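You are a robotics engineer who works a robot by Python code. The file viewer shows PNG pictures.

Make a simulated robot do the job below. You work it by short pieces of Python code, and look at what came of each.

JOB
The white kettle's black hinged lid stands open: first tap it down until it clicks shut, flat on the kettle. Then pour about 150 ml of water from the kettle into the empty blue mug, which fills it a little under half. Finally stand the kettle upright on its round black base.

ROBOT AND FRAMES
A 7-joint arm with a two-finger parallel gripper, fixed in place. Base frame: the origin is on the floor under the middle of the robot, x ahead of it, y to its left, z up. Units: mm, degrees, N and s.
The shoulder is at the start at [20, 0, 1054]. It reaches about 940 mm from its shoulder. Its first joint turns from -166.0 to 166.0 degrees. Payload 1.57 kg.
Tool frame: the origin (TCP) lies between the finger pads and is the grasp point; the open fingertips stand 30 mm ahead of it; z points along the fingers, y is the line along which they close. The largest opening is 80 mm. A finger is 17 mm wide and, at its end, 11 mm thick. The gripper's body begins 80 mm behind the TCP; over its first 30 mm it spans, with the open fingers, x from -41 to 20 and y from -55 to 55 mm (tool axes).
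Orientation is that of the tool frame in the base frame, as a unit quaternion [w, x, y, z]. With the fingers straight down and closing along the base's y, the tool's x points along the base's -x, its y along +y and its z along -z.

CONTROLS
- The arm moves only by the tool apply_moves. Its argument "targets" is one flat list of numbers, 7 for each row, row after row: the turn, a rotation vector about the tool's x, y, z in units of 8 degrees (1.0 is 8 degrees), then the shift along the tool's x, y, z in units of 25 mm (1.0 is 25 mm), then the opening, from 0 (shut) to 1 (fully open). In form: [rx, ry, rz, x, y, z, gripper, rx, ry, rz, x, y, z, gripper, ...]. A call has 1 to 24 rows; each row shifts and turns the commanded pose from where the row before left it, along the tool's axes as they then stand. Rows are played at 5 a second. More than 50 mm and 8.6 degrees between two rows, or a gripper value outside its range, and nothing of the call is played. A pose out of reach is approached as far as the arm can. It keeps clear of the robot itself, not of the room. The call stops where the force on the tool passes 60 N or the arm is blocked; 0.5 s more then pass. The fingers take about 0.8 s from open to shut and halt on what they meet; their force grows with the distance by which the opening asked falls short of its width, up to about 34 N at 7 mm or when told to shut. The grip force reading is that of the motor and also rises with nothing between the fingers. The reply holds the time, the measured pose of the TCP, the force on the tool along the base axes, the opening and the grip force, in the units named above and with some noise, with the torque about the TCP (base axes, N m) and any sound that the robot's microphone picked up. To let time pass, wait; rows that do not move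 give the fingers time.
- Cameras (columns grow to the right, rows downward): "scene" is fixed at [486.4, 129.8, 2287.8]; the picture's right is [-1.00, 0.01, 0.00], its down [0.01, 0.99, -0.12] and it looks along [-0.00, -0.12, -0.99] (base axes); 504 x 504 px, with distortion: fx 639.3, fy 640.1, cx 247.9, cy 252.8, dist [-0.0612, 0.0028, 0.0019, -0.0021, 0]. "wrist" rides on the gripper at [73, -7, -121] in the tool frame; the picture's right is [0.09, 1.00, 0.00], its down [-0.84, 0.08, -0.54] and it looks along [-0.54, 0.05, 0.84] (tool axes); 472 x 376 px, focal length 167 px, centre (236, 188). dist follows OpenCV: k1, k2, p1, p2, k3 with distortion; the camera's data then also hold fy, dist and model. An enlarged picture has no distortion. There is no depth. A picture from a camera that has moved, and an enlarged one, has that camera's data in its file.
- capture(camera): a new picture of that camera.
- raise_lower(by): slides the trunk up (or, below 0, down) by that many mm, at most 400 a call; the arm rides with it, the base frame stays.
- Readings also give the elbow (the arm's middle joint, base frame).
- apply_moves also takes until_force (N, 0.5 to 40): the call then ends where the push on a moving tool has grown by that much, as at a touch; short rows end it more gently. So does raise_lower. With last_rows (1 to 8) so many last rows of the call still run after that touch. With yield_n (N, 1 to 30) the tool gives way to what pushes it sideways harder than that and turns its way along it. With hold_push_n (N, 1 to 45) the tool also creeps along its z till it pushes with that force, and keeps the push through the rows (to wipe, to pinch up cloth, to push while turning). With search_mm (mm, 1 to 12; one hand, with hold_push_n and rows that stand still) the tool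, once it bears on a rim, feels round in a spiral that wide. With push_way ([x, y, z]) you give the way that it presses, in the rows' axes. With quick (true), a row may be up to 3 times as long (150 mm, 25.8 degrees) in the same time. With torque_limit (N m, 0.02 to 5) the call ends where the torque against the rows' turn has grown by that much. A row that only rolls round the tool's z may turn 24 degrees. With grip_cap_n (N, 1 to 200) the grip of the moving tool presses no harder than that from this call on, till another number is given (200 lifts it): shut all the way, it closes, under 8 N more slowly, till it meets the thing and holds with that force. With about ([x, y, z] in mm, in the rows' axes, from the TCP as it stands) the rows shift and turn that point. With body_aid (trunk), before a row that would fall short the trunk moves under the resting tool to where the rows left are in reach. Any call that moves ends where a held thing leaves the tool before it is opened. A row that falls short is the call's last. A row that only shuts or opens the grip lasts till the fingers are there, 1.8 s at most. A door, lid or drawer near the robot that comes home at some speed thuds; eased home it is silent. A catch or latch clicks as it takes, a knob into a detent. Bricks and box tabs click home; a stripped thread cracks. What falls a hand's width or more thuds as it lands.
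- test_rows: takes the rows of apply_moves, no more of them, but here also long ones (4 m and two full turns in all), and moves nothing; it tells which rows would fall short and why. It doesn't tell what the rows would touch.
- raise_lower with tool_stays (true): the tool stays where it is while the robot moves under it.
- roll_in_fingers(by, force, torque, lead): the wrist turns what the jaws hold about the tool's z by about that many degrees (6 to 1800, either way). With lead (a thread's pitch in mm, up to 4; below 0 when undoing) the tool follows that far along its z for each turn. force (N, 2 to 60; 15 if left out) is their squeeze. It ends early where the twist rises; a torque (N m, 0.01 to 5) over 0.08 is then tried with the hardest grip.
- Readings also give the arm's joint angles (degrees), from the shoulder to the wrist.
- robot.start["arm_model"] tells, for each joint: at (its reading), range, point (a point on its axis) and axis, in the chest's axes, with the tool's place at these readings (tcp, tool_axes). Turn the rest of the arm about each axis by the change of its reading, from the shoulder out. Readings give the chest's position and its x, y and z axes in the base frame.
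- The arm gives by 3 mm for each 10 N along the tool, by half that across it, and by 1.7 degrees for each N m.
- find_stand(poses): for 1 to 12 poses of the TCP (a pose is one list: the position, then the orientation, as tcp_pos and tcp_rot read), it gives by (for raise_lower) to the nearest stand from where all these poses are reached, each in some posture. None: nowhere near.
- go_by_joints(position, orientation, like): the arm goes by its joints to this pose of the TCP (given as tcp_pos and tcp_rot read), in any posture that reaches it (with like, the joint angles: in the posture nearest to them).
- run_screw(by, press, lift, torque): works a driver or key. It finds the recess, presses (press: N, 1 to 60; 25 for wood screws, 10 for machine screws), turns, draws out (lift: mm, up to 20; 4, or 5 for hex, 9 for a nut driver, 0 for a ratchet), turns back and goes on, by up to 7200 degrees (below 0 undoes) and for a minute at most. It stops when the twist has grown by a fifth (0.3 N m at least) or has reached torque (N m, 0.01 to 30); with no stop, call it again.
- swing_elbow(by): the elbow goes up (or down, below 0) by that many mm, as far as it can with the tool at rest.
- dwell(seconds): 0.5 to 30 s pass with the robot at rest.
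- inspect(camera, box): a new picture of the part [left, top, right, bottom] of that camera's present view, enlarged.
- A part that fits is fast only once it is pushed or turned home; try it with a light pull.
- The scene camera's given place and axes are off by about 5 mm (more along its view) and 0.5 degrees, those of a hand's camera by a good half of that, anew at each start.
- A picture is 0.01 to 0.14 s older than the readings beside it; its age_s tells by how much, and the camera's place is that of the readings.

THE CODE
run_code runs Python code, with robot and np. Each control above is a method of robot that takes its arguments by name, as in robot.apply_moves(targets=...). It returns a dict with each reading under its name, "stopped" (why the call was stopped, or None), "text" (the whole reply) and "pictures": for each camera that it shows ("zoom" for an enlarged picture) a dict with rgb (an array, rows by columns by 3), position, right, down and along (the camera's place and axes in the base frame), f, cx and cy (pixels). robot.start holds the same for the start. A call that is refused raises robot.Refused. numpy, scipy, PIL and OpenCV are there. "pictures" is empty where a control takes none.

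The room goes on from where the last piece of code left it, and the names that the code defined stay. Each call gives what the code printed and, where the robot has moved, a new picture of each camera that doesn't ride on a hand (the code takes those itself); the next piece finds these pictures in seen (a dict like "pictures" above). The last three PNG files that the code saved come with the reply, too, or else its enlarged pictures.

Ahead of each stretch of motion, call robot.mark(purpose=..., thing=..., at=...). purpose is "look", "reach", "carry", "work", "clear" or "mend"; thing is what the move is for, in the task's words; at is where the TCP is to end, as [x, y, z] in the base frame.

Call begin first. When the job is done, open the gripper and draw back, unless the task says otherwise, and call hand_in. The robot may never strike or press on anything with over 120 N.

Request:
begin()

```text
The code runs in /workdir/runs/start0.
clock: 0.0
tcp_pos: [402.4, 83.9, 1238.7]
tcp_rot: [-0.001, 0.0, 1.0, 0.0]
contact_force: [0.4, 0.5, -0.2]
moment: [0.0, 0.04, 0.01]
grip_width: 79.8
gripper_force: 0.1
joint angles: [-1.4, 1.3, 11.3, 86.3, -0.3, 92.4, 12.8]
elbow: [63.1, 7.6, 1414.8]
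trunk travel left (down, up): [-69.0, 46.0]
chest position: [0.4, 0.9, 1054.5]
chest axes: [[1.0, -0.0004, 0.0], [0.0004, 1.0, 0.0], [0.0, 0.0, 1.0]]
at 0 s; pictures: scene
```

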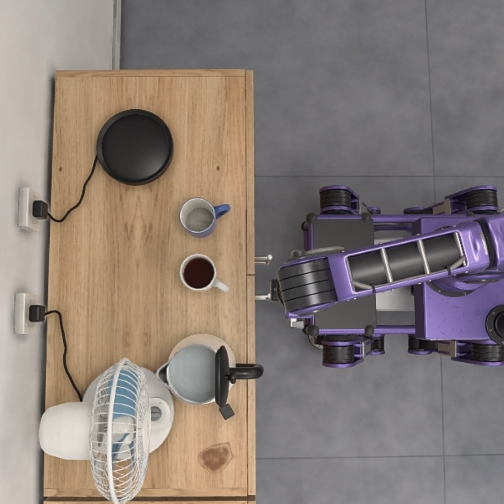

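```python
import json
from PIL import Image
s=robot.start
for k,v in s.items():
    if k not in('pictures','text'): print(k,v)
for k,p in s['pictures'].items():
    print(k,{a:b for a,b in p.items() if a!='rgb'})
def save(p,name,sc=1):
    im=Image.fromarray(np.asarray(p['rgb']).astype(np.uint8))
    if sc!=1: im=im.resize((int(im.width*sc),int(im.height*sc)),Image.LANCZOS)
    im.save(name)
r=robot.inspect(camera='scene',box=[140,305,280,445]); zk=r['pictures']['zoom']; print(r['text']); print({a:b for a,b in zk.items() if a!='rgb'},zk['rgb'].shape)
save(zk,'zk.png',2)
r=robot.inspect(camera='scene',box=[150,180,270,300]); zm=r['pictures']['zoom']
save(zm,'zm.png',2)
r=robot.capture(camera='wrist'); w0=r['pictures']['wrist']; print({a:b for a,b in w0.items() if a!='rgb'})
save(w0,'w0.png',2)
```

```text
stopped None
clock 0.0
tcp_pos [402.4, 83.9, 1238.7]
tcp_rot [-0.001, 0.0, 1.0, 0.0]
contact_force [0.4, 0.5, -0.2]
moment [0.0, 0.04, 0.01]
grip_width 79.8
gripper_force 0.1
joint angles [-1.4, 1.3, 11.3, 86.3, -0.3, 92.4, 12.8]
elbow [63.1, 7.6, 1414.8]
trunk travel left (down, up) [-69.0, 46.0]
chest position [0.4, 0.9, 1054.5]
chest axes [[1.0, -0.0004, 0.0], [0.0004, 1.0, 0.0], [0.0, 0.0, 1.0]]
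arm_model {'at': [-1.44, 1.3, 11.34, 86.3, -0.26, 92.42, 12.8], 'range': [[-164.0, 164.0], [-84.0, 118.0], [-147.0, 147.0], [2.0, 147.0], [-164.0, 164.0], [-115.0, 115.0], [-172.0, 172.0]], 'point': [[20.0, 0.0, -150.0], [20.0, 0.0, 0.0], [22.4, 0.1, 108.0], [63.3, 8.2, 359.1], [171.0, 32.4, 399.8], [402.9, 85.0, 409.9], [402.9, 85.0, 339.9]], 'axis': [[0.0, 0.0, -1.0], [-0.0252, 0.9997, 0.0], [0.0227, 0.0006, 0.9997], [-0.2212, 0.9752, 0.0045], [0.9744, 0.2208, 0.0422], [-0.221, 0.9753, 0.0], [0.0, 0.0, -1.0]], 'slides': [False, False, False, False, False, False, False], 'tcp': [402.8, 85.0, 184.9], 'tool_axes': [[-1.0, 0.0005, 0.0], [0.0005, 1.0, 0.0], [0.0, 0.0, -1.0]]}
scene {'position': array([ 486.4,  129.8, 2287.8]), 'right': array([-0.9999,  0.0123,  0.    ]), 'down': array([ 0.0122,  0.9932, -0.1161]), 'along': array([-0.0014, -0.1161, -0.9932]), 'f': 639.3, 'cx': 247.9, 'cy': 252.8, 'fy': 640.1, 'dist': array([-0.0612,  0.0028,  0.0019, -0.0021,  0.    ]), 'model': 'radial', 'age_s': 0.043}
wrist {'position': array([ 330.4,   78.8, 1359. ]), 'right': array([-9.000e-02,  9.959e-01, -2.000e-04]), 'down': array([0.837 , 0.0757, 0.542 ]), 'along': array([ 0.5398,  0.0486, -0.8404]), 'f': 167.2, 'cx': 236.0, 'cy': 188.0, 'age_s': 0.026}
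3.58 times; it has an f, cx and cy of its own
{'position': array([ 486.4,  129.8, 2287.8]), 'right': array([-0.9999,  0.0123,  0.    ]), 'down': array([ 0.0122,  0.9932, -0.1161]), 'along': array([-0.0014, -0.1161, -0.9932]), 'f': 2288.8, 'cx': 387.9, 'cy': -186.7, 'age_s': 0.043} (504, 504, 3)
{'position': array([ 330.4,   78.8, 1359. ]), 'right': array([-9.000e-02,  9.959e-01, -2.000e-04]), 'down': array([0.837 , 0.0757, 0.542 ]), 'along': array([ 0.5398,  0.0486, -0.8404]), 'f': 167.2, 'cx': 236.0, 'cy': 188.0, 'age_s': 0.026}
at 0 s; pictures: zk.png, zm.png, w0.png
```

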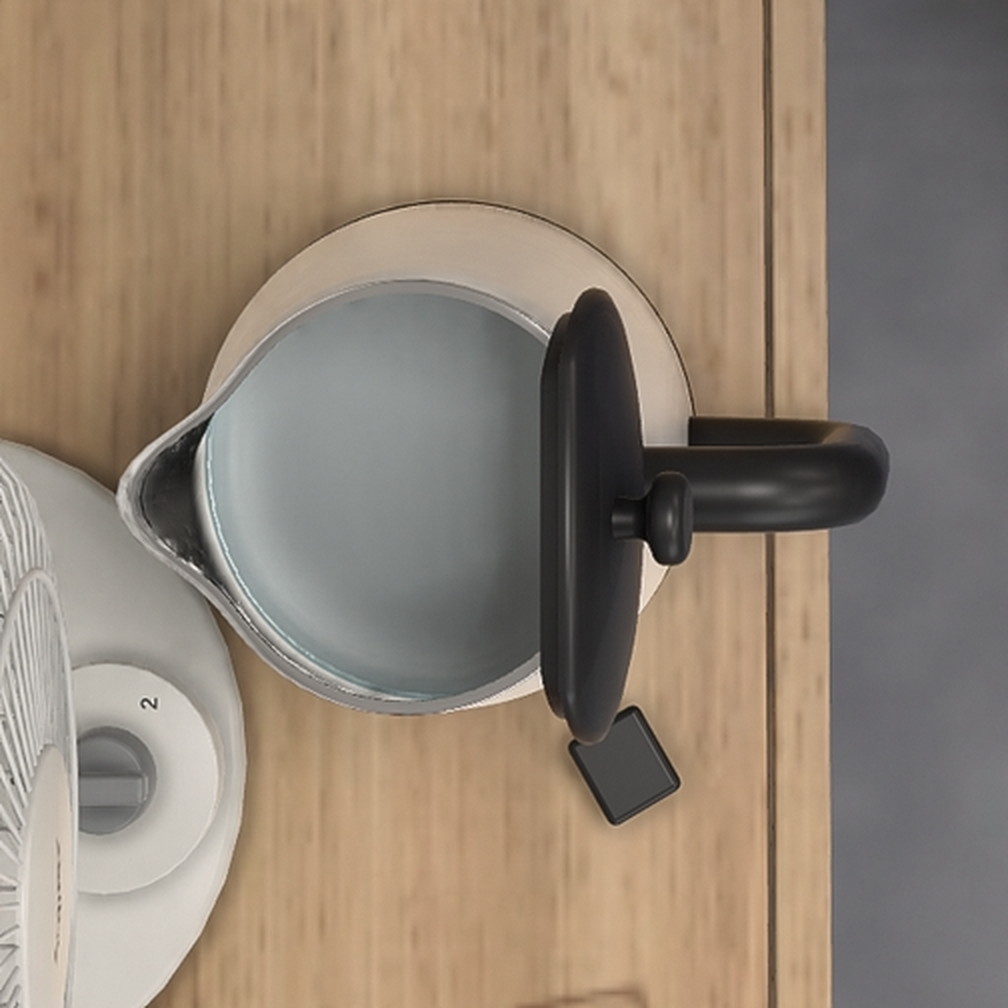

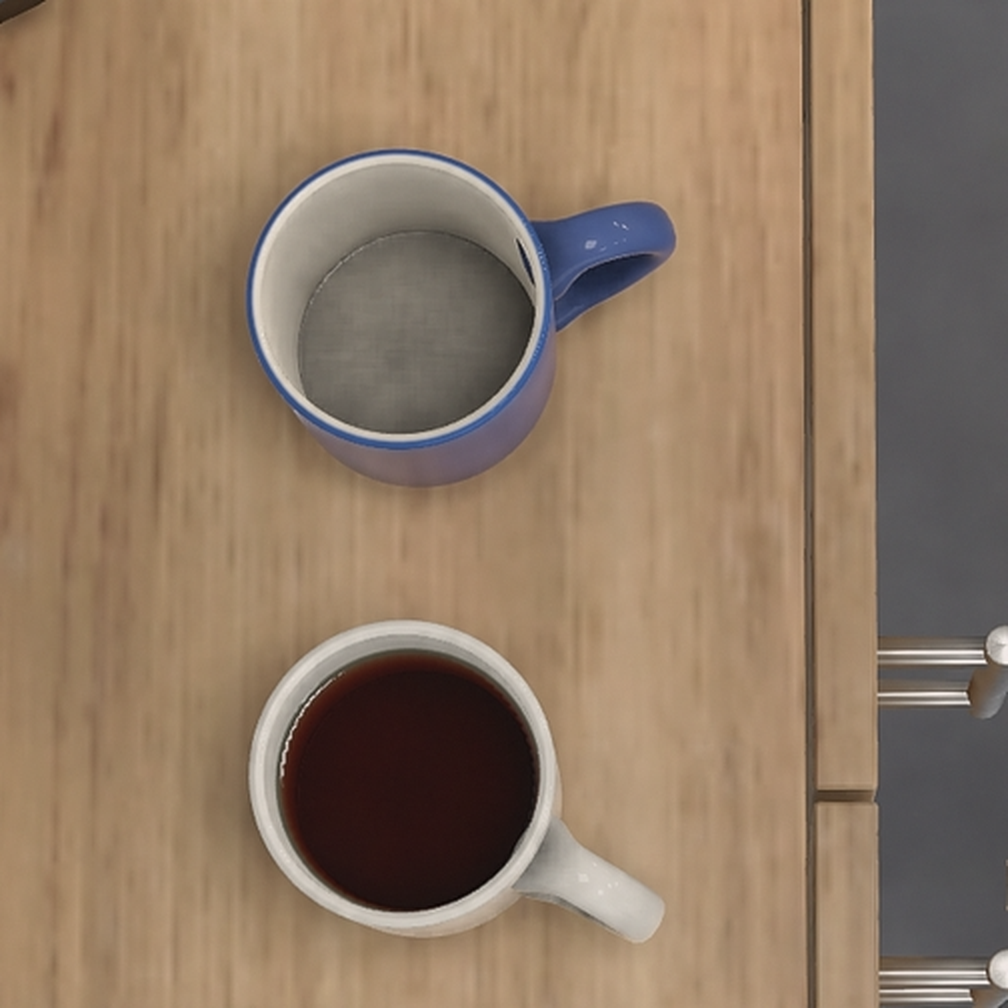

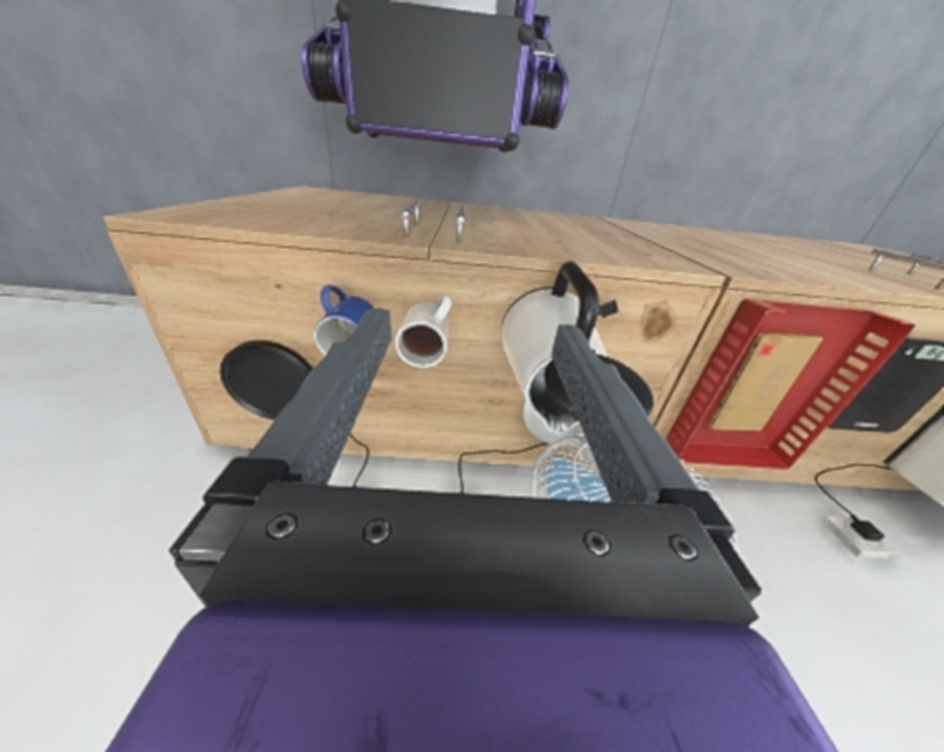

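```python
r=robot.inspect(camera='wrist',box=[235,120,345,230]); wk=r['pictures']['zoom']; print(r['text'],{a:b for a,b in wk.items() if a!='rgb'},wk['rgb'].shape)
save(wk,'wk.png',2)
r=robot.inspect(camera='wrist',box=[100,110,240,220]); wm=r['pictures']['zoom']; print(r['text'],wm['rgb'].shape)
save(wm,'wm.png',2)
r=robot.inspect(camera='scene',box=[85,97,185,197]); zb=r['pictures']['zoom']
save(zb,'zb.png',2)
```

```text
3.42 times; it has an f, cx and cy of its own {'position': array([ 330.4,   78.8, 1359. ]), 'right': array([-9.000e-02,  9.959e-01, -2.000e-04]), 'down': array([0.837 , 0.0757, 0.542 ]), 'along': array([ 0.5398,  0.0486, -0.8404]), 'f': 571.5, 'cx': 51.4, 'cy': 232.4, 'age_s': 0.026} (376, 472, 3)
3.37 times; it has an f, cx and cy of its own (376, 472, 3)
at 0 s; pictures: wk.png, wm.png, zb.png
```

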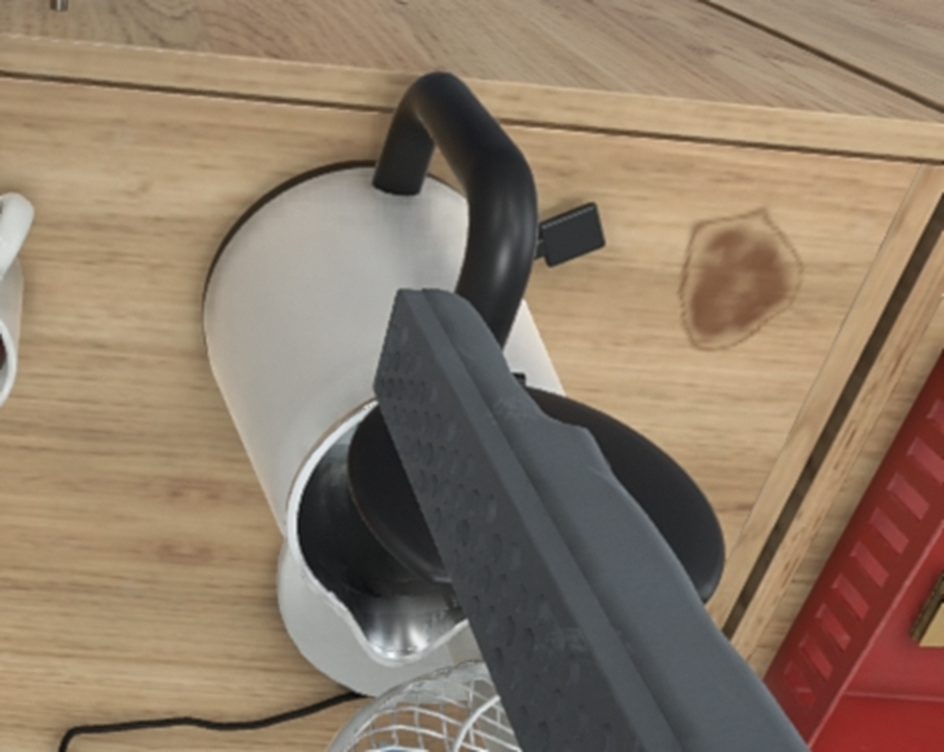

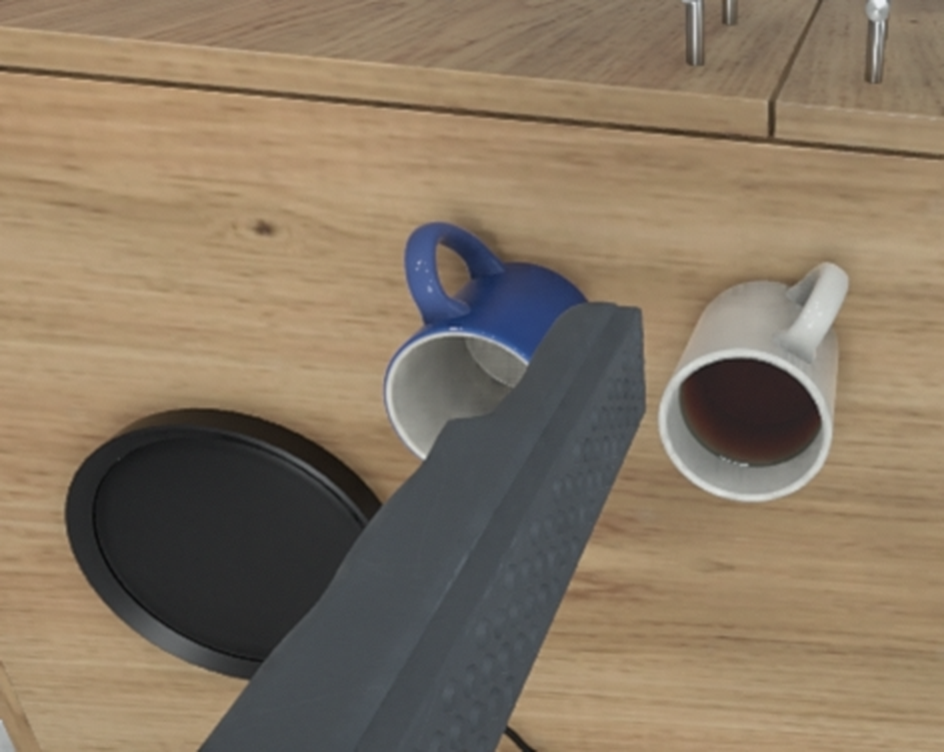

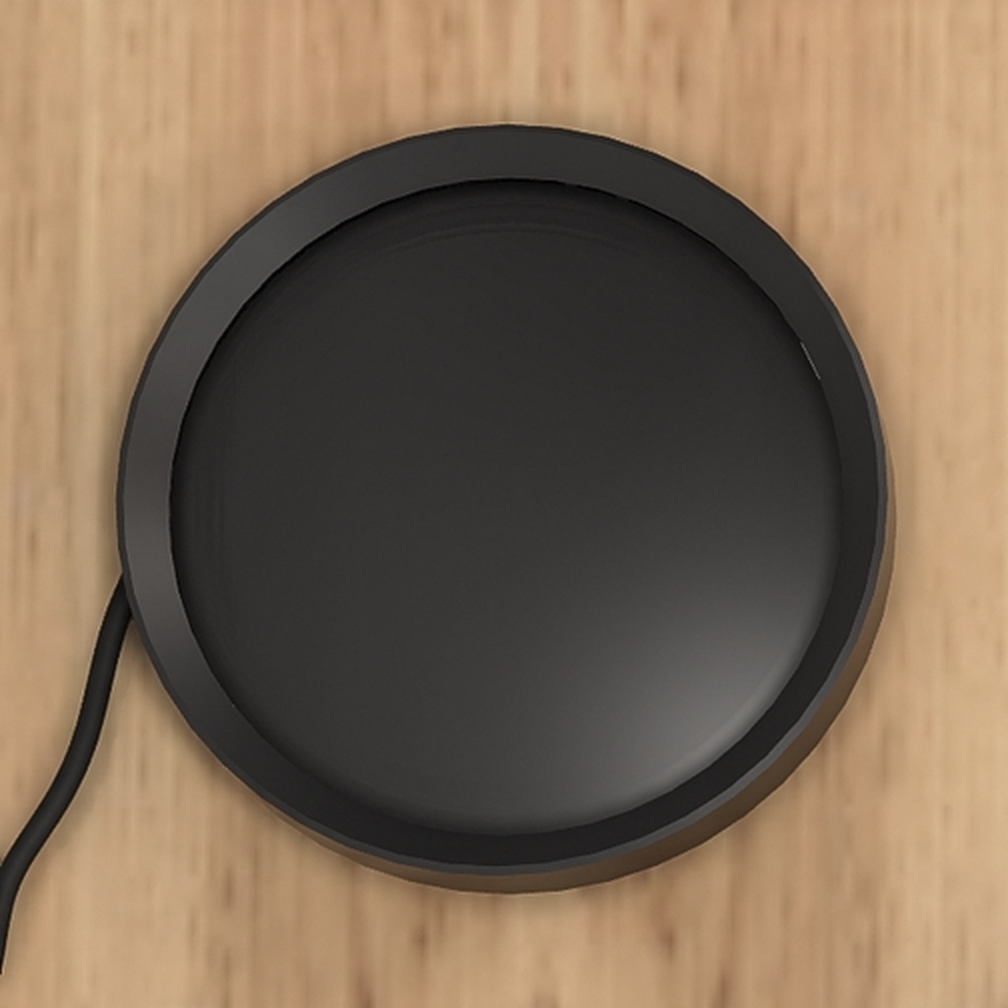

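```python
import cv2
from scipy.spatial.transform import Rotation as Ro, Slerp
from scipy.optimize import least_squares
def ray(p,u,v,sc=1):
    if sc!=1: u=(u+0.5)/sc-0.5; v=(v+0.5)/sc-0.5
    if 'dist' in p:
        K=np.array([[p['f'],0,p['cx']],[0,p['fy'],p['cy']],[0,0,1]])
        x,y=cv2.undistortPoints(np.array([[[u,v]]],float),K,np.array(p['dist']))[0,0]
    else: x=(u-p['cx'])/p['f']; y=(v-p['cy'])/p['f']
    d=p['along']+x*p['right']+y*p['down']
    return np.array(p['position'],float),d/np.linalg.norm(d)
def proj(p,X,sc=1):
    X=np.atleast_2d(X)-p['position']
    z=X@p['along']; x=X@p['right']/z; y=X@p['down']/z
    if 'dist' in p:
        k1,k2,p1,p2,k3=p['dist']; r2=x*x+y*y; g=1+k1*r2+k2*r2*r2
        x,y=x*g+2*p1*x*y+p2*(r2+2*x*x),y*g+p1*(r2+2*y*y)+2*p2*x*y
    uv=np.c_[x*p['f']+p['cx'],y*p.get('fy',p['f'])+p['cy']]
    return (uv+0.5)*sc-0.5
def tri(*rays):
    A=np.zeros((3,3));b=np.zeros(3)
    for o,d in rays:
        M=np.eye(3)-np.outer(d,d);A+=M;b+=M@o
    X=np.linalg.solve(A,b)
    return X.round(1),[round(float(np.linalg.norm(np.cross(X-o,d))),1) for o,d in rays]
def onz(r,z):
    o,d=r; return o+d*(z-o[2])/d[2]
S0=s['pictures']['scene']
print('joint',tri(ray(zm,812,795,2),ray(wm,771,139,2)))
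print('knot',tri(ray(S0,218,169),ray(wm,262,228,2)))
print('corner',tri(ray(S0,253,69.5),ray(w0,105,217,2)))
print('stain',tri(ray(S0,215,457),ray(wk,740,282,2)))
print('white mug rim c',tri(ray(zm,402,774,2),ray(wm,746,424,2)))
print('spout',tri(ray(zk,117,497,2),ray(wk,392,664,2)))
print('switch',tri(ray(zk,625,765,2),ray(wk,571,234,2)))
print('switch c1',tri(ray(zk,681,786,2),ray(wk,595,203,2)))
print('switch c2',tri(ray(zk,615,824,2),ray(wk,605,245,2)))
print('handle bottom root',tri(ray(zk,690,450,2),ray(wk,397,185,2)))
```

```text
joint (array([488.4,   7.5, 732.1]), [6.0, 6.0])
knot (array([ 554.6, -257.1,  756.9]), [0.5, 0.5])
corner (array([ 463.5, -512.9,  756.9]), [2.1, 2.1])
stain (array([554.8, 428.6, 797.9]), [12.2, 12.2])
white mug rim c (array([598.1,  10.6, 854.4]), [5.9, 5.9])
spout (array([669. , 229. , 981.9]), [8.9, 8.9])
switch (array([529.2, 324.9, 813. ]), [10.1, 10.1])
switch c1 (array([511.4, 330.7, 816.1]), [9.8, 9.8])
switch c2 (array([532.2, 342.4, 816.4]), [10.0, 10.0])
handle bottom root (array([508.4, 228. , 822.4]), [10.5, 10.5])
at 0 s; pictures: none, as the robot has not moved
```

```python
def mosaic(cam,box,k=4,step=None):
    # undistorted mosaic at k times
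    base=robot.capture(camera=cam)['pictures'][cam]
    l,t,rr,b=box
    H,W=base['rgb'].shape[:2]
    f=base['f']*k; cx=(base['cx']-l)*k; cy=(base['cy']-t)*k
    out=np.zeros((int((b-t)*k),int((rr-l)*k),3),np.float32); wt=np.zeros(out.shape[:2],np.float32)
    sw,sh=int(W/k),int(H/k)
    xs=np.linspace(l,max(l,rr-sw),max(1,int(np.ceil((rr-l-sw)/(sw*0.85)))+1)); ys=np.linspace(t,max(t,b-sh),max(1,int(np.ceil((b-t-sh)/(sh*0.85)))+1))
    for y in ys:
        for x in xs:
            x0=int(min(x,W-sw));y0=int(min(y,H-sh))
            z=robot.inspect(camera=cam,box=[x0,y0,x0+sw,y0+sh])['pictures']['zoom']
            a=f/z['f']; M=np.array([[a,0,cx-a*z['cx']],[0,a,cy-a*z['cy']]])
            im=cv2.warpAffine(z['rgb'].astype(np.float32),M,out.shape[1::-1],flags=cv2.INTER_LINEAR)
            m=cv2.warpAffine(np.ones(z['rgb'].shape[:2],np.float32),M,out.shape[1::-1],flags=cv2.INTER_LINEAR)
            out+=im; wt+=m
    rgb=(out/np.maximum(wt,1e-3)[...,None]).clip(0,255).astype(np.uint8)
    return dict(rgb=rgb,position=base['position'],right=base['right'],down=base['down'],along=base['along'],f=f,cx=cx,cy=cy)
MS0=mosaic('scene',[0,0,504,504],3)
MW0=mosaic('wrist',[0,0,472,300],4)
save(MS0,'MS0.png');save(MW0,'MW0.png')
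```

```text
at 0 s; pictures: MS0.png, MW0.png
```

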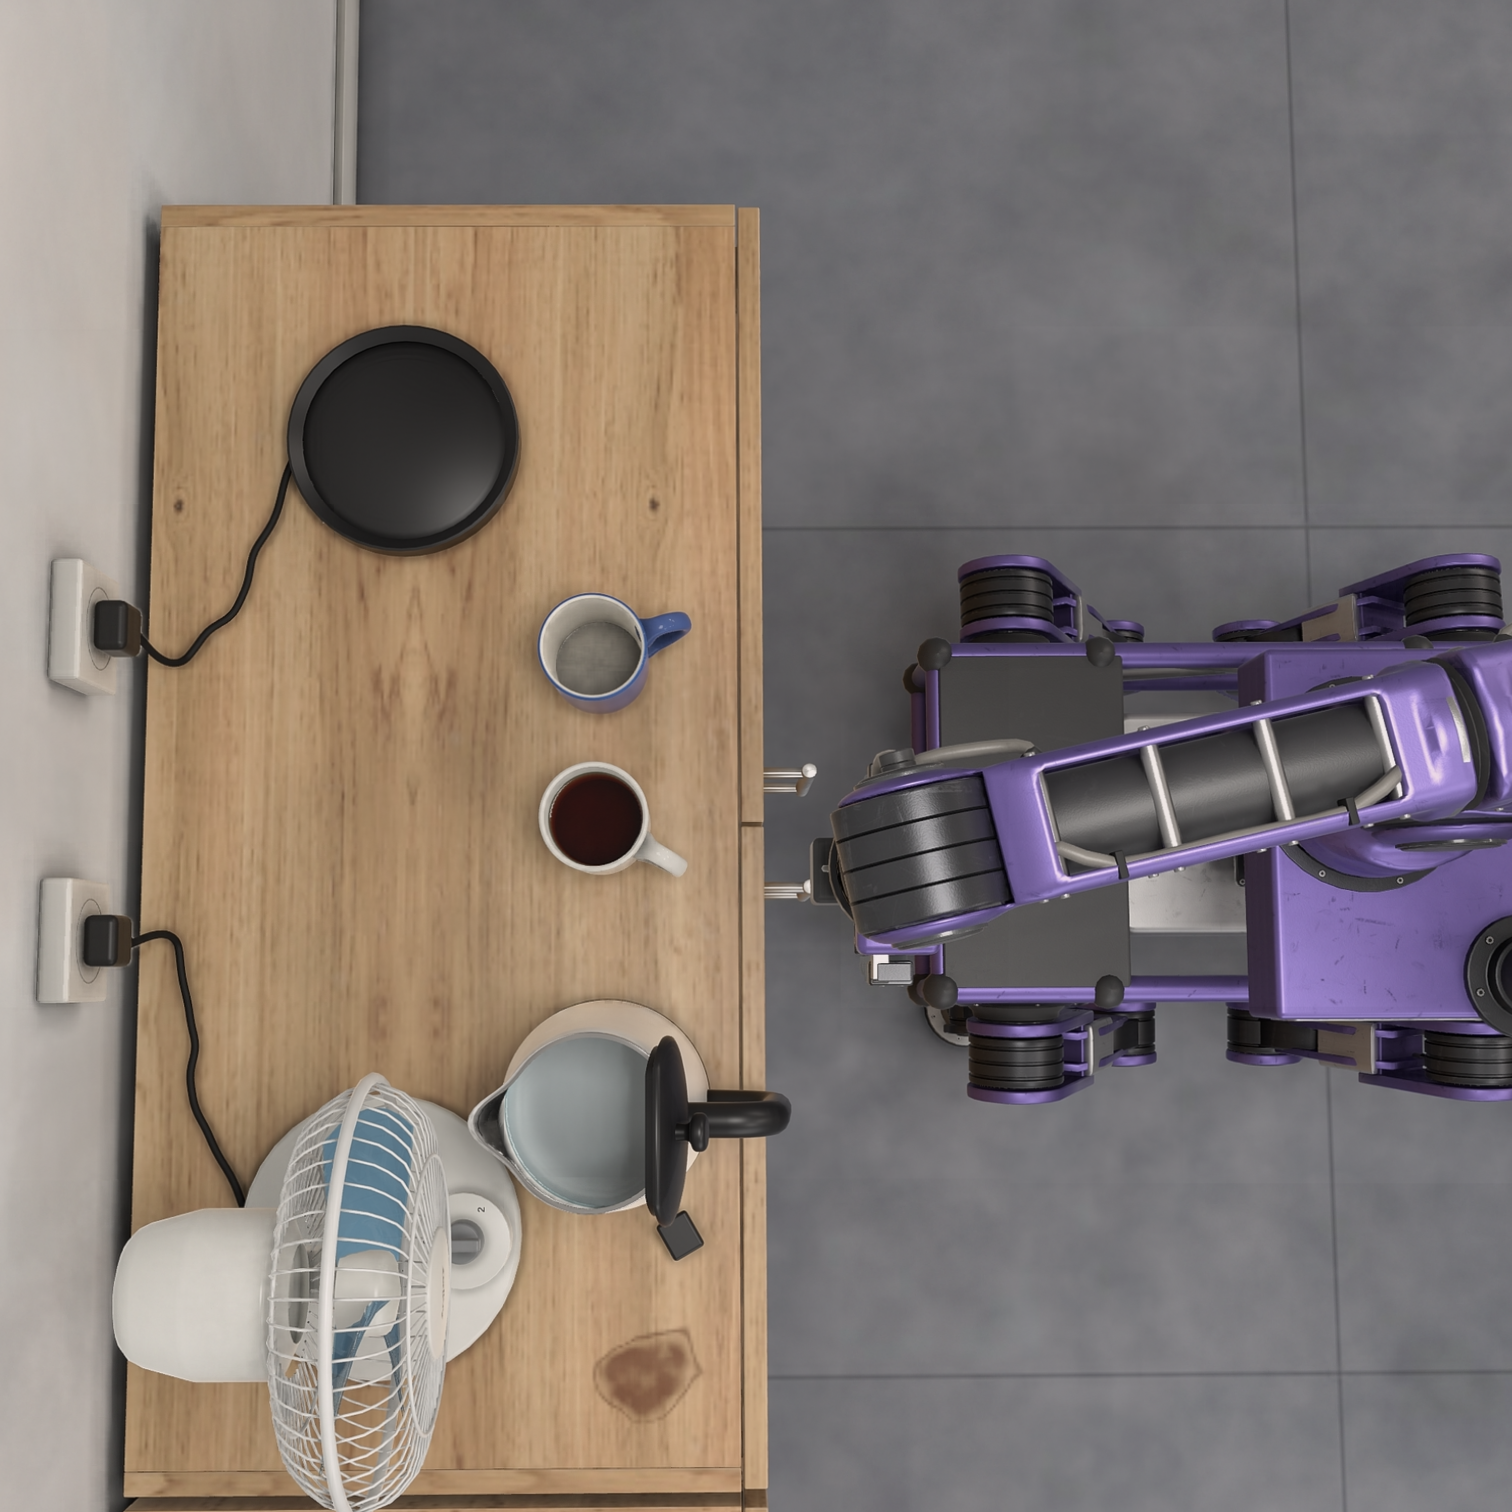

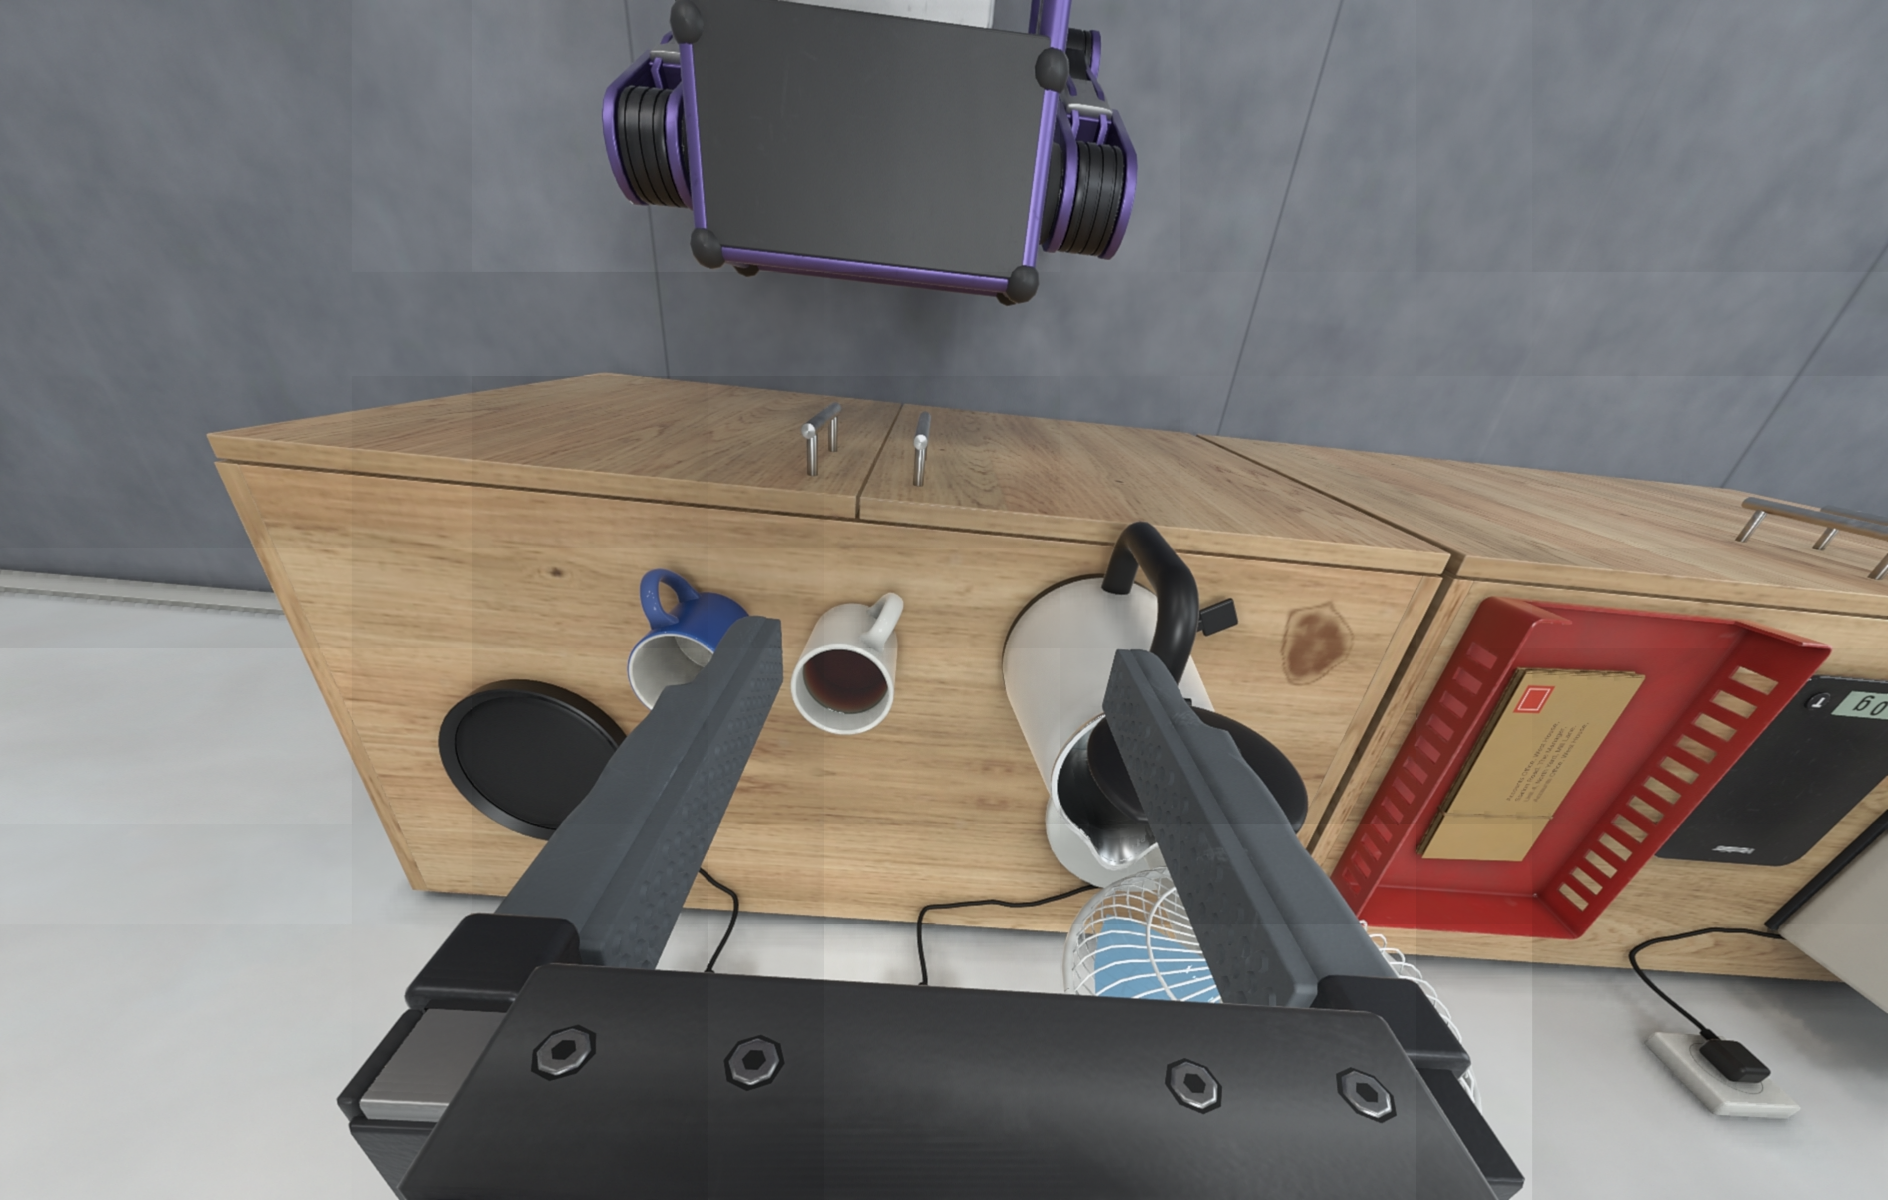

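```python
def adj(p,dx):
    q=dict(p); R=Ro.from_rotvec(np.radians(dx[3:6])).as_matrix()
    q['position']=p['position']+dx[:3]
    for k in('right','down','along'): q[k]=R@p[k]
    return q
tab=[((161,205),(415,889)),((735,205),(216,463)),((654,505),(556,572)),((689,1329),(1333,603))]
free=[((759,208),(207,434)),((741,824),(857,517)),((764,824),(858,497)),((766,1489),(1451,553)),
 ((934,654),(707,247)),((939,990),(1022,283)),((1100,652),(687,20)),((1109,990),(1051,69)),((809,771),(808,430))]
def res(x,pr=False):
    A=adj(MS0,x[:6]);B=adj(MW0,x[6:12]);h=x[12]
    r=list(x[:3]/np.array([4,4,8]))+list(x[3:6]/0.4)+list(x[6:9]/2.5)+list(x[9:12]/0.25)
    i=13
    for a,b in tab:
        X=np.r_[x[i:i+2],h];i+=2
        r+=list((proj(A,X)[0]-a)/1.)+list((proj(B,X)[0]-b)/1.)
    P=[]
    for a,b in free:
        X=x[i:i+3];i+=3;P.append(X)
        r+=list((proj(A,X)[0]-a)/1.)+list((proj(B,X)[0]-b)/1.)
    for X in P[:4]: r.append((X[2]-h+1)/2)
    r.append((P[4][2]-P[5][2])/1);r.append((P[6][2]-P[7][2])/1);r.append((P[4][2]-P[6][2])/1)
    r.append((P[4][1]+P[5][1]-1.8)/3);r.append((P[6][1]+P[7][1]-1.8)/3);r.append((P[4][0]-P[5][0])/1)
    for (a1,a2,bs) in [((765,528),(1500,526),[(627,0),(668,376)]),((768,1377),(1500,1372),[(1340,0),(1221,434)])]:
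        p1=onz(ray(A,*a1),0);p2=onz(ray(A,*a2),0);d=(p2-p1)/np.linalg.norm(p2-p1)
        for b in bs: r.append(np.cross(d,onz(ray(B,*b),0)-p1)[2]/3)
    if pr: print(np.round(P,1))
    return np.array(r)
x0=np.r_[np.zeros(12),760]
for a,b in tab: x0=np.r_[x0,onz(ray(MS0,*a),760)[:2]]
for a,b in free: x0=np.r_[x0,onz(ray(MS0,*a),700)]
sol=least_squares(res,x0);print(sol.x[:13].round(2),sol.cost);print(res(sol.x,True).round(1)); print(sol.x[13:21].round(1))
print('sd',np.sqrt(np.diag(np.linalg.inv(sol.jac.T@sol.jac)))[:13].round(2))
dS=sol.x[:6];dW=sol.x[6:12]
aS=lambda p:adj(p,dS); aW=lambda p:adj(p,dW)
print('white mug rim c',tri(ray(aS(zm),402,774,2),ray(aW(wm),746,424,2)))
print('spout',tri(ray(aS(zk),117,497,2),ray(aW(wk),392,664,2)))
print('switch c1',tri(ray(aS(zk),681,786,2),ray(aW(wk),595,203,2)))
print('switch c2',tri(ray(aS(zk),615,824,2),ray(aW(wk),605,245,2)))
```

```text
[-1.1450e+01  1.4340e+01 -6.5500e+00 -2.0000e-02  1.8000e-01  4.4000e-01
  4.4700e+00  2.7000e+00  6.0000e-01 -4.3000e-01 -3.0000e-02 -2.3000e-01
  8.1351e+02] 340.831182033964
[[ 454.9 -470.6  810.4]
 [ 471.7   21.2  812.5]
 [ 455.1   21.7  814.1]
 [ 458.5  513.7  802.2]
 [ 296.7 -150.8  574.8]
 [ 297.6  149.5  574.6]
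 [ 146.8 -151.8  574.7]
 [ 149.1  150.8  574.4]
 [ 417.4  -23.3  775.2]]
[ -2.9   3.6  -0.8  -0.1   0.5   1.1   1.8   1.1   0.2  -1.7  -0.1  -0.9
   2.    0.1  -0.3   4.1  -0.3   1.3  -1.2   0.3   0.6  -0.8   0.7   0.5
   5.6  13.2 -15.9   0.1   0.4   0.6  -0.6   0.6   0.2  -1.8   1.9   0.2
  -1.2  -1.5   1.6  -1.1  -4.1  -5.2   6.4  -1.4  -0.1  -0.8   1.1   0.5
  -0.7  -1.5   2.1  -1.   -0.1  -0.5   0.7  -0.1  -2.8  -0.8   1.3  -1.7
   0.5  -1.4   1.3   0.4  -1.1   0.    0.8  -5.1   0.2   0.2   0.1  -1.
  -0.9  -0.9   0.3   2.    1.5  -0. ]
[ 930.2 -473.8  474.7 -471.3  538.3 -228.6  508.1  409.1]
sd [3.2  2.9  5.58 0.1  0.16 0.16 2.32 1.48 2.32 0.1  0.16 0.16 4.08]
white mug rim c (array([578.5,  22.2, 901.6]), [1.7, 1.7])
spout (array([654.6, 231.8, 998.1]), [3.1, 3.1])
switch c1 (array([503.9, 333.4, 825.2]), [4.0, 4.0])
switch c2 (array([524.3, 344.8, 825.8]), [3.9, 3.9])
at 0 s; pictures: none, as the robot has not moved
```

```python
tab[3]=((703,1371),(1333,603))
sol=least_squares(res,x0);np.set_printoptions(suppress=True,linewidth=160);print(sol.x[:13].round(2),sol.cost);print(res(sol.x,True).round(1)); print(sol.x[13:21].round(1))
dS=sol.x[:6];dW=sol.x[6:12];hT=sol.x[12]
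print('white mug rim c',tri(ray(aS(zm),402,774,2),ray(aW(wm),746,424,2)))
print('spout',tri(ray(aS(zk),117,497,2),ray(aW(wk),392,664,2)))
print('switch c1',tri(ray(aS(zk),681,786,2),ray(aW(wk),595,203,2)))
print('switch c2',tri(ray(aS(zk),615,824,2),ray(aW(wk),605,245,2)))
def ortho(p,h,xr=(430,960),yr=(-520,560),st=1.0):
    xs=np.arange(*xr,st);ys=np.arange(*yr,st);Y,X=np.meshgrid(ys,xs)
    uv=proj(p,np.c_[X.ravel(),Y.ravel(),np.full(X.size,h)]).astype(np.float32).reshape(*X.shape,2)
    return cv2.remap(p['rgb'],uv[...,0],uv[...,1],cv2.INTER_LINEAR)
Image.fromarray(np.vstack([ortho(aS(MS0),hT),ortho(aW(MW0),hT)])).save('o.png')
```

```text
[ -0.16   3.18  -4.64   0.38   0.52   0.31   0.06   0.52   0.58  -0.02  -0.22  -0.01 800.89] 14.369274015114131
[[ 455.9 -475.6  799.2]
 [ 473.3   20.5  798.9]
 [ 456.4   21.   800.4]
 [ 458.2  518.6  797.4]
 [ 295.5 -150.9  564.7]
 [ 296.1  151.9  564.6]
 [ 144.3 -152.   564.8]
 [ 145.6  153.3  564.7]
 [ 418.5  -25.7  751.8]]
[-0.   0.8 -0.6  0.9  1.3  0.8  0.   0.2  0.2 -0.1 -0.9 -0.  -0.   0.4 -0.5  0.2 -0.6  0.4 -0.3 -0.5  0.2 -0.6  0.6  0.1 -1.2  1.  -1.1 -1.9  0.3  0.1 -0.1
  0.3  0.7 -0.  -0.   0.8 -0.4  0.3 -0.2 -0.4  0.4 -0.7  0.7  0.8  0.2 -0.1  0.1  0.6  0.6 -0.1  0.2  0.2  0.5 -0.1  0.1  0.3 -0.7  0.3 -0.1 -0.5  0.2 -0.4
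  0.4  0.1 -0.3 -0.5  0.2 -1.2  0.1  0.  -0.  -0.3 -0.2 -0.5 -0.5  0.8  1.9 -1.3]
[ 935.1 -478.6  475.9 -477.3  540.7 -232.3  506.1  432.9]
white mug rim c (array([582.2,  21.1, 889.8]), [0.1, 0.1])
spout (array([657.7, 232.7, 994. ]), [0.4, 0.4])
switch c1 (array([504.3, 335.5, 822.6]), [0.5, 0.5])
switch c2 (array([524.8, 346.9, 823.5]), [0.3, 0.3])
at 0 s; pictures: o.png
```

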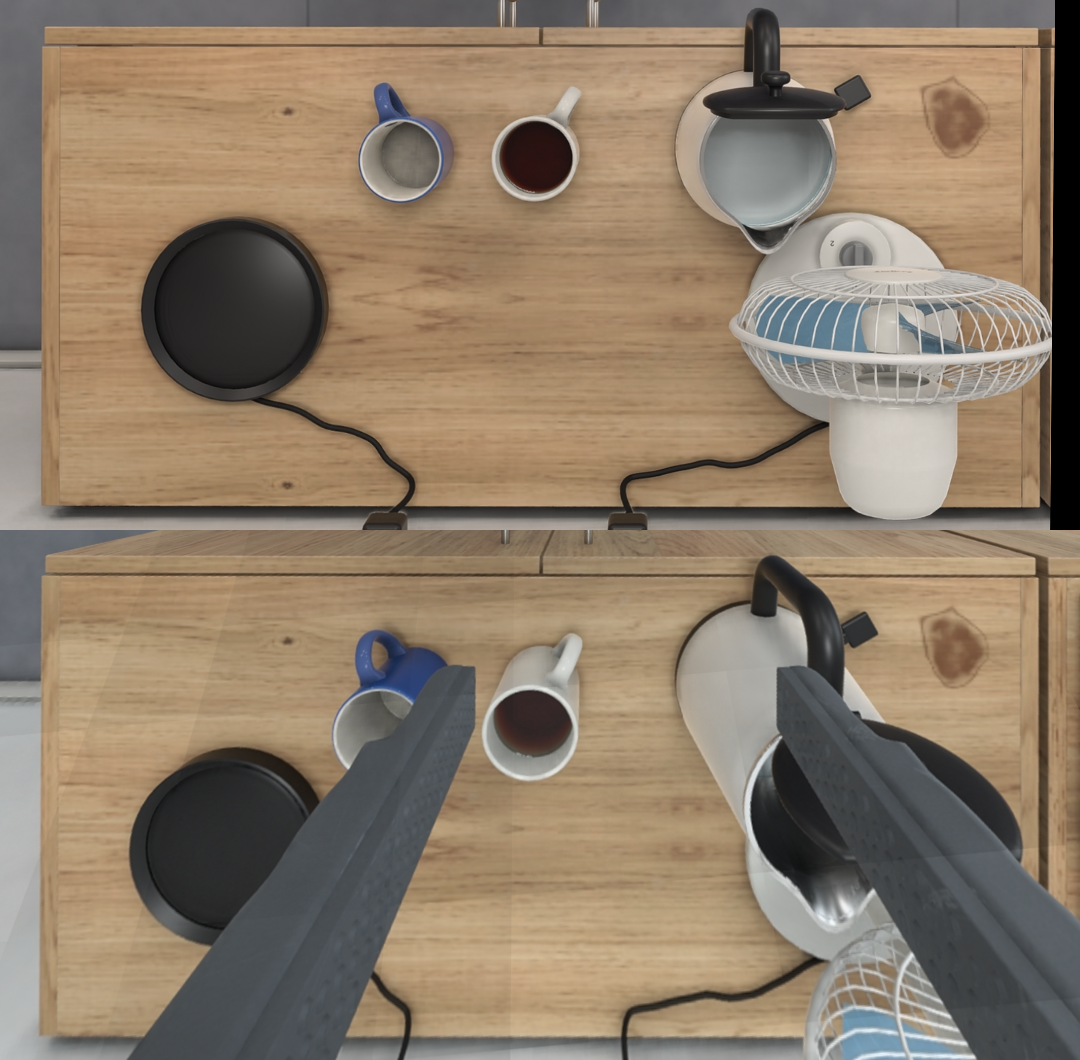

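```python
def fitcirc(obs,x0,fixz=None):
    def f(x):
        z=x[3] if fixz is None else fixz
        r=[]
        for p,sc,pts in obs:
            for u,v in pts:
                X=onz(ray(p,u,v,sc),z); r.append(np.hypot(X[0]-x[0],X[1]-x[1])-x[2])
        return r
    so=least_squares(f,x0); return so.x.round(1),np.round(so.fun,1)
print('k base',fitcirc([(aS(zk),2,[(450,199),(300,240),(205,390),(600,250),(690,390)]),(aW(wk),2,[(203,315),(225,235),(280,183),(360,160),(455,190)])],[578,235,78,805]))
print('k rim',fitcirc([(aS(zk),2,[(410,279),(300,308),(530,322),(400,714),(300,686),(510,688)]),(aW(wk),2,[(287,520),(305,460),(340,422),(372,402),(300,568)])],[578,235,62,990]))
print('mug rim',fitcirc([(aS(zm),2,[(247,300),(400,149),(554,300),(400,450),(292,193),(510,405)]),(aW(wm),2,[(384,392),(400,348),(450,328),(500,337),(400,438)])],[580,-110,40,890]))
print('mug bottom',fitcirc([(aS(zm),2,[(420,488),(340,464),(510,455),(553,380)]),(aW(wm),2,[(520,262),(555,272),(583,297)])],[580,-110,40,803]))
print('base top',fitcirc([(aS(zb),2,[(117,500),(505,124),(887,500),(505,874),(230,235),(775,235),(775,762)]),(aW(wm),2,[(65,515),(100,447),(185,425),(280,452),(355,510),(130,630),(235,676)])],[730,-280,90,830]))
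print('base inner',fitcirc([(aS(zb),2,[(170,505),(505,179),(841,505),(505,834)]),(aW(wm),2,[(93,520),(120,462),(150,615),(250,658)])],[730,-280,80,825]))
print('base bottom',fitcirc([(aS(zb),2,[(520,895),(897,520),(790,785),(350,857)]),(aW(wm),2,[(200,408),(290,435),(375,495),(140,420)])],[730,-280,90,803]))
```

```text
k base (array([578.6, 232.5,  79.3, 803. ]), array([-0.5,  1.7, -0.2,  0.1,  0.6, -1.7, -0.1,  0.5,  0.1, -0.6]))
k rim (array([577.7, 233. ,  59.2, 992.8]), array([ 0.7,  0.8, -0.4, -0.1, -0.2,  0.4, -0.4,  0.1,  0. , -0.2, -0.7]))
mug rim (array([ 582.5, -102.9,   40.1,  895.9]), array([-0. ,  0.1,  0.3, -0.3,  0.2,  0.1, -0.4, -0.2, -0.3,  0.4,  0.2]))
mug bottom (array([ 583.5, -104.1,   38.9,  806.8]), array([ 0.1, -0. ,  0.4, -0.4,  0.1,  0.4, -0.6]))
base top (array([ 735.1, -281.5,   89.8,  824.8]), array([ 0.4, -0.1,  0. ,  0.6,  0.6, -1. ,  0.9, -0.2,  0.1,  0.7, -0.4, -1.1,  1.4, -1.9]))
base inner (array([ 735.6, -281.7,   78.8,  817.1]), array([ 0.2, -0.1, -0.2,  0.5,  0.6, -0.7,  0.9, -1.3]))
base bottom (array([ 733.8, -279.6,   90. ,  809. ]), array([ 0. , -0.9,  0.7, -0.4,  1.4, -1.9,  0.9,  0.1]))
at 0 s; pictures: none, as the robot has not moved
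```

```python
def ony(r,y):
    o,d=r; return o+d*(y-o[1])/d[1]
for uv in [(397,185),(408,140),(425,100),(440,95),(470,140),(497,180),(503,230),(495,280),(480,320),(518,378)]:
    print(uv,ony(ray(aW(wk),*uv,2),233).round(1))
for z in (850,900,950,975): print(z,[onz(ray(aS(zk),u,v,2),z).round(1) for u,v in [(889,470),(750,446),(750,531),(720,417)]])
for z in (1040,1055,1070,1110): print('lid',z,[onz(ray(aS(zk),u,v,2),z).round(1) for u,v in [(595,288),(592,744),(541,520),(692,518),(612,518),(645,490),(575,540)]])
def side(p,y,xr=(420,700),zr=(790,1150),st=0.35):
    xs=np.arange(*xr,st);zs=np.arange(zr[1],zr[0],-st);X,Z=np.meshgrid(xs,zs)
    uv=proj(p,np.c_[X.ravel(),np.full(X.size,y),Z.ravel()]).astype(np.float32).reshape(*X.shape,2)
    im=cv2.remap(p['rgb'],uv[...,0],uv[...,1],cv2.INTER_LINEAR).copy()
    im=(255*(im/255.)**0.7).astype(np.uint8)
    for x in range(xr[0],xr[1],20):
        c=int((x-xr[0])/st);cv2.line(im,(c,0),(c,im.shape[0]),(0,255,0),1);cv2.putText(im,str(x),(c+2,12),0,0.45,(255,0,0),1)
    for z in range(zr[0]+10,zr[1],20):
        c=int((zr[1]-z)/st);cv2.line(im,(0,c),(im.shape[1],c),(0,255,0),1);cv2.putText(im,str(z),(2,c-2),0,0.45,(255,0,0),1)
    return im
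Image.fromarray(side(aW(MW0),233)).save('side.png')
z=robot.inspect(camera='scene',box=[195,335,275,415])['pictures']['zoom'];zl=z
Image.fromarray((255*(z['rgb']/255.)**0.6).astype(np.uint8)).resize((1008,1008),Image.LANCZOS).save('zl.png')
```

```text
(397, 185) [500.1 233.  836.2]
(408, 140) [478.5 233.  836.7]
(425, 100) [457.2 233.  848. ]
(440, 95) [449.7 233.  867.4]
(470, 140) [453.2 233.  918.3]
(497, 180) [455.8 233.  957.2]
(503, 230) [467.5 233.  975.9]
(495, 280) [484.  233.  981.9]
(480, 320) [501.1 233.  979.1]
(518, 378) [ 500.5  233.  1024.5]
850 [array([439., 237., 850.]), array([481.9, 229.4, 850. ]), array([482. , 255.3, 850. ]), array([491.1, 220.5, 850. ])]
900 [array([440.6, 233.4, 900. ]), array([482., 226., 900.]), array([482.2, 251. , 900. ]), array([490.9, 217.4, 900. ])]
950 [array([442.3, 229.8, 950. ]), array([482.2, 222.7, 950. ]), array([482.3, 246.7, 950. ]), array([490.7, 214.4, 950. ])]
975 [array([443.1, 228. , 975. ]), array([482.2, 221. , 975. ]), array([482.4, 244.6, 975. ]), array([490.7, 212.9, 975. ])]
lid 1040 [array([ 523.8,  174.4, 1040. ]), array([ 524.9,  294.5, 1040. ]), array([ 538.4,  235.7, 1040. ]), array([ 498.1,  235.5, 1040. ]), array([ 519.5,  235.3, 1040. ]), array([ 510.6,  228. , 1040. ]), array([ 529.4,  241.1, 1040. ])]
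lid 1055 [array([ 523.4,  173.9, 1055. ]), array([ 524.5,  292.6, 1055. ]), array([ 537.8,  234.5, 1055. ]), array([ 497.9,  234.3, 1055. ]), array([ 519.1,  234.1, 1055. ]), array([ 510.3,  226.9, 1055. ]), array([ 528.8,  239.8, 1055. ])]
lid 1070 [array([ 522.9,  173.4, 1070. ]), array([ 524. ,  290.6, 1070. ]), array([ 537.2,  233.2, 1070. ]), array([ 497.8,  233. , 1070. ]), array([ 518.7,  232.9, 1070. ]), array([ 510. ,  225.7, 1070. ]), array([ 528.3,  238.4, 1070. ])]
lid 1110 [array([ 521.7,  172.1, 1110. ]), array([ 522.8,  285.4, 1110. ]), array([ 535.5,  229.9, 1110. ]), array([ 497.4,  229.7, 1110. ]), array([ 517.6,  229.6, 1110. ]), array([ 509.2,  222.7, 1110. ]), array([ 526.9,  235. , 1110. ])]
at 0 s; pictures: side.png, zl.png
```

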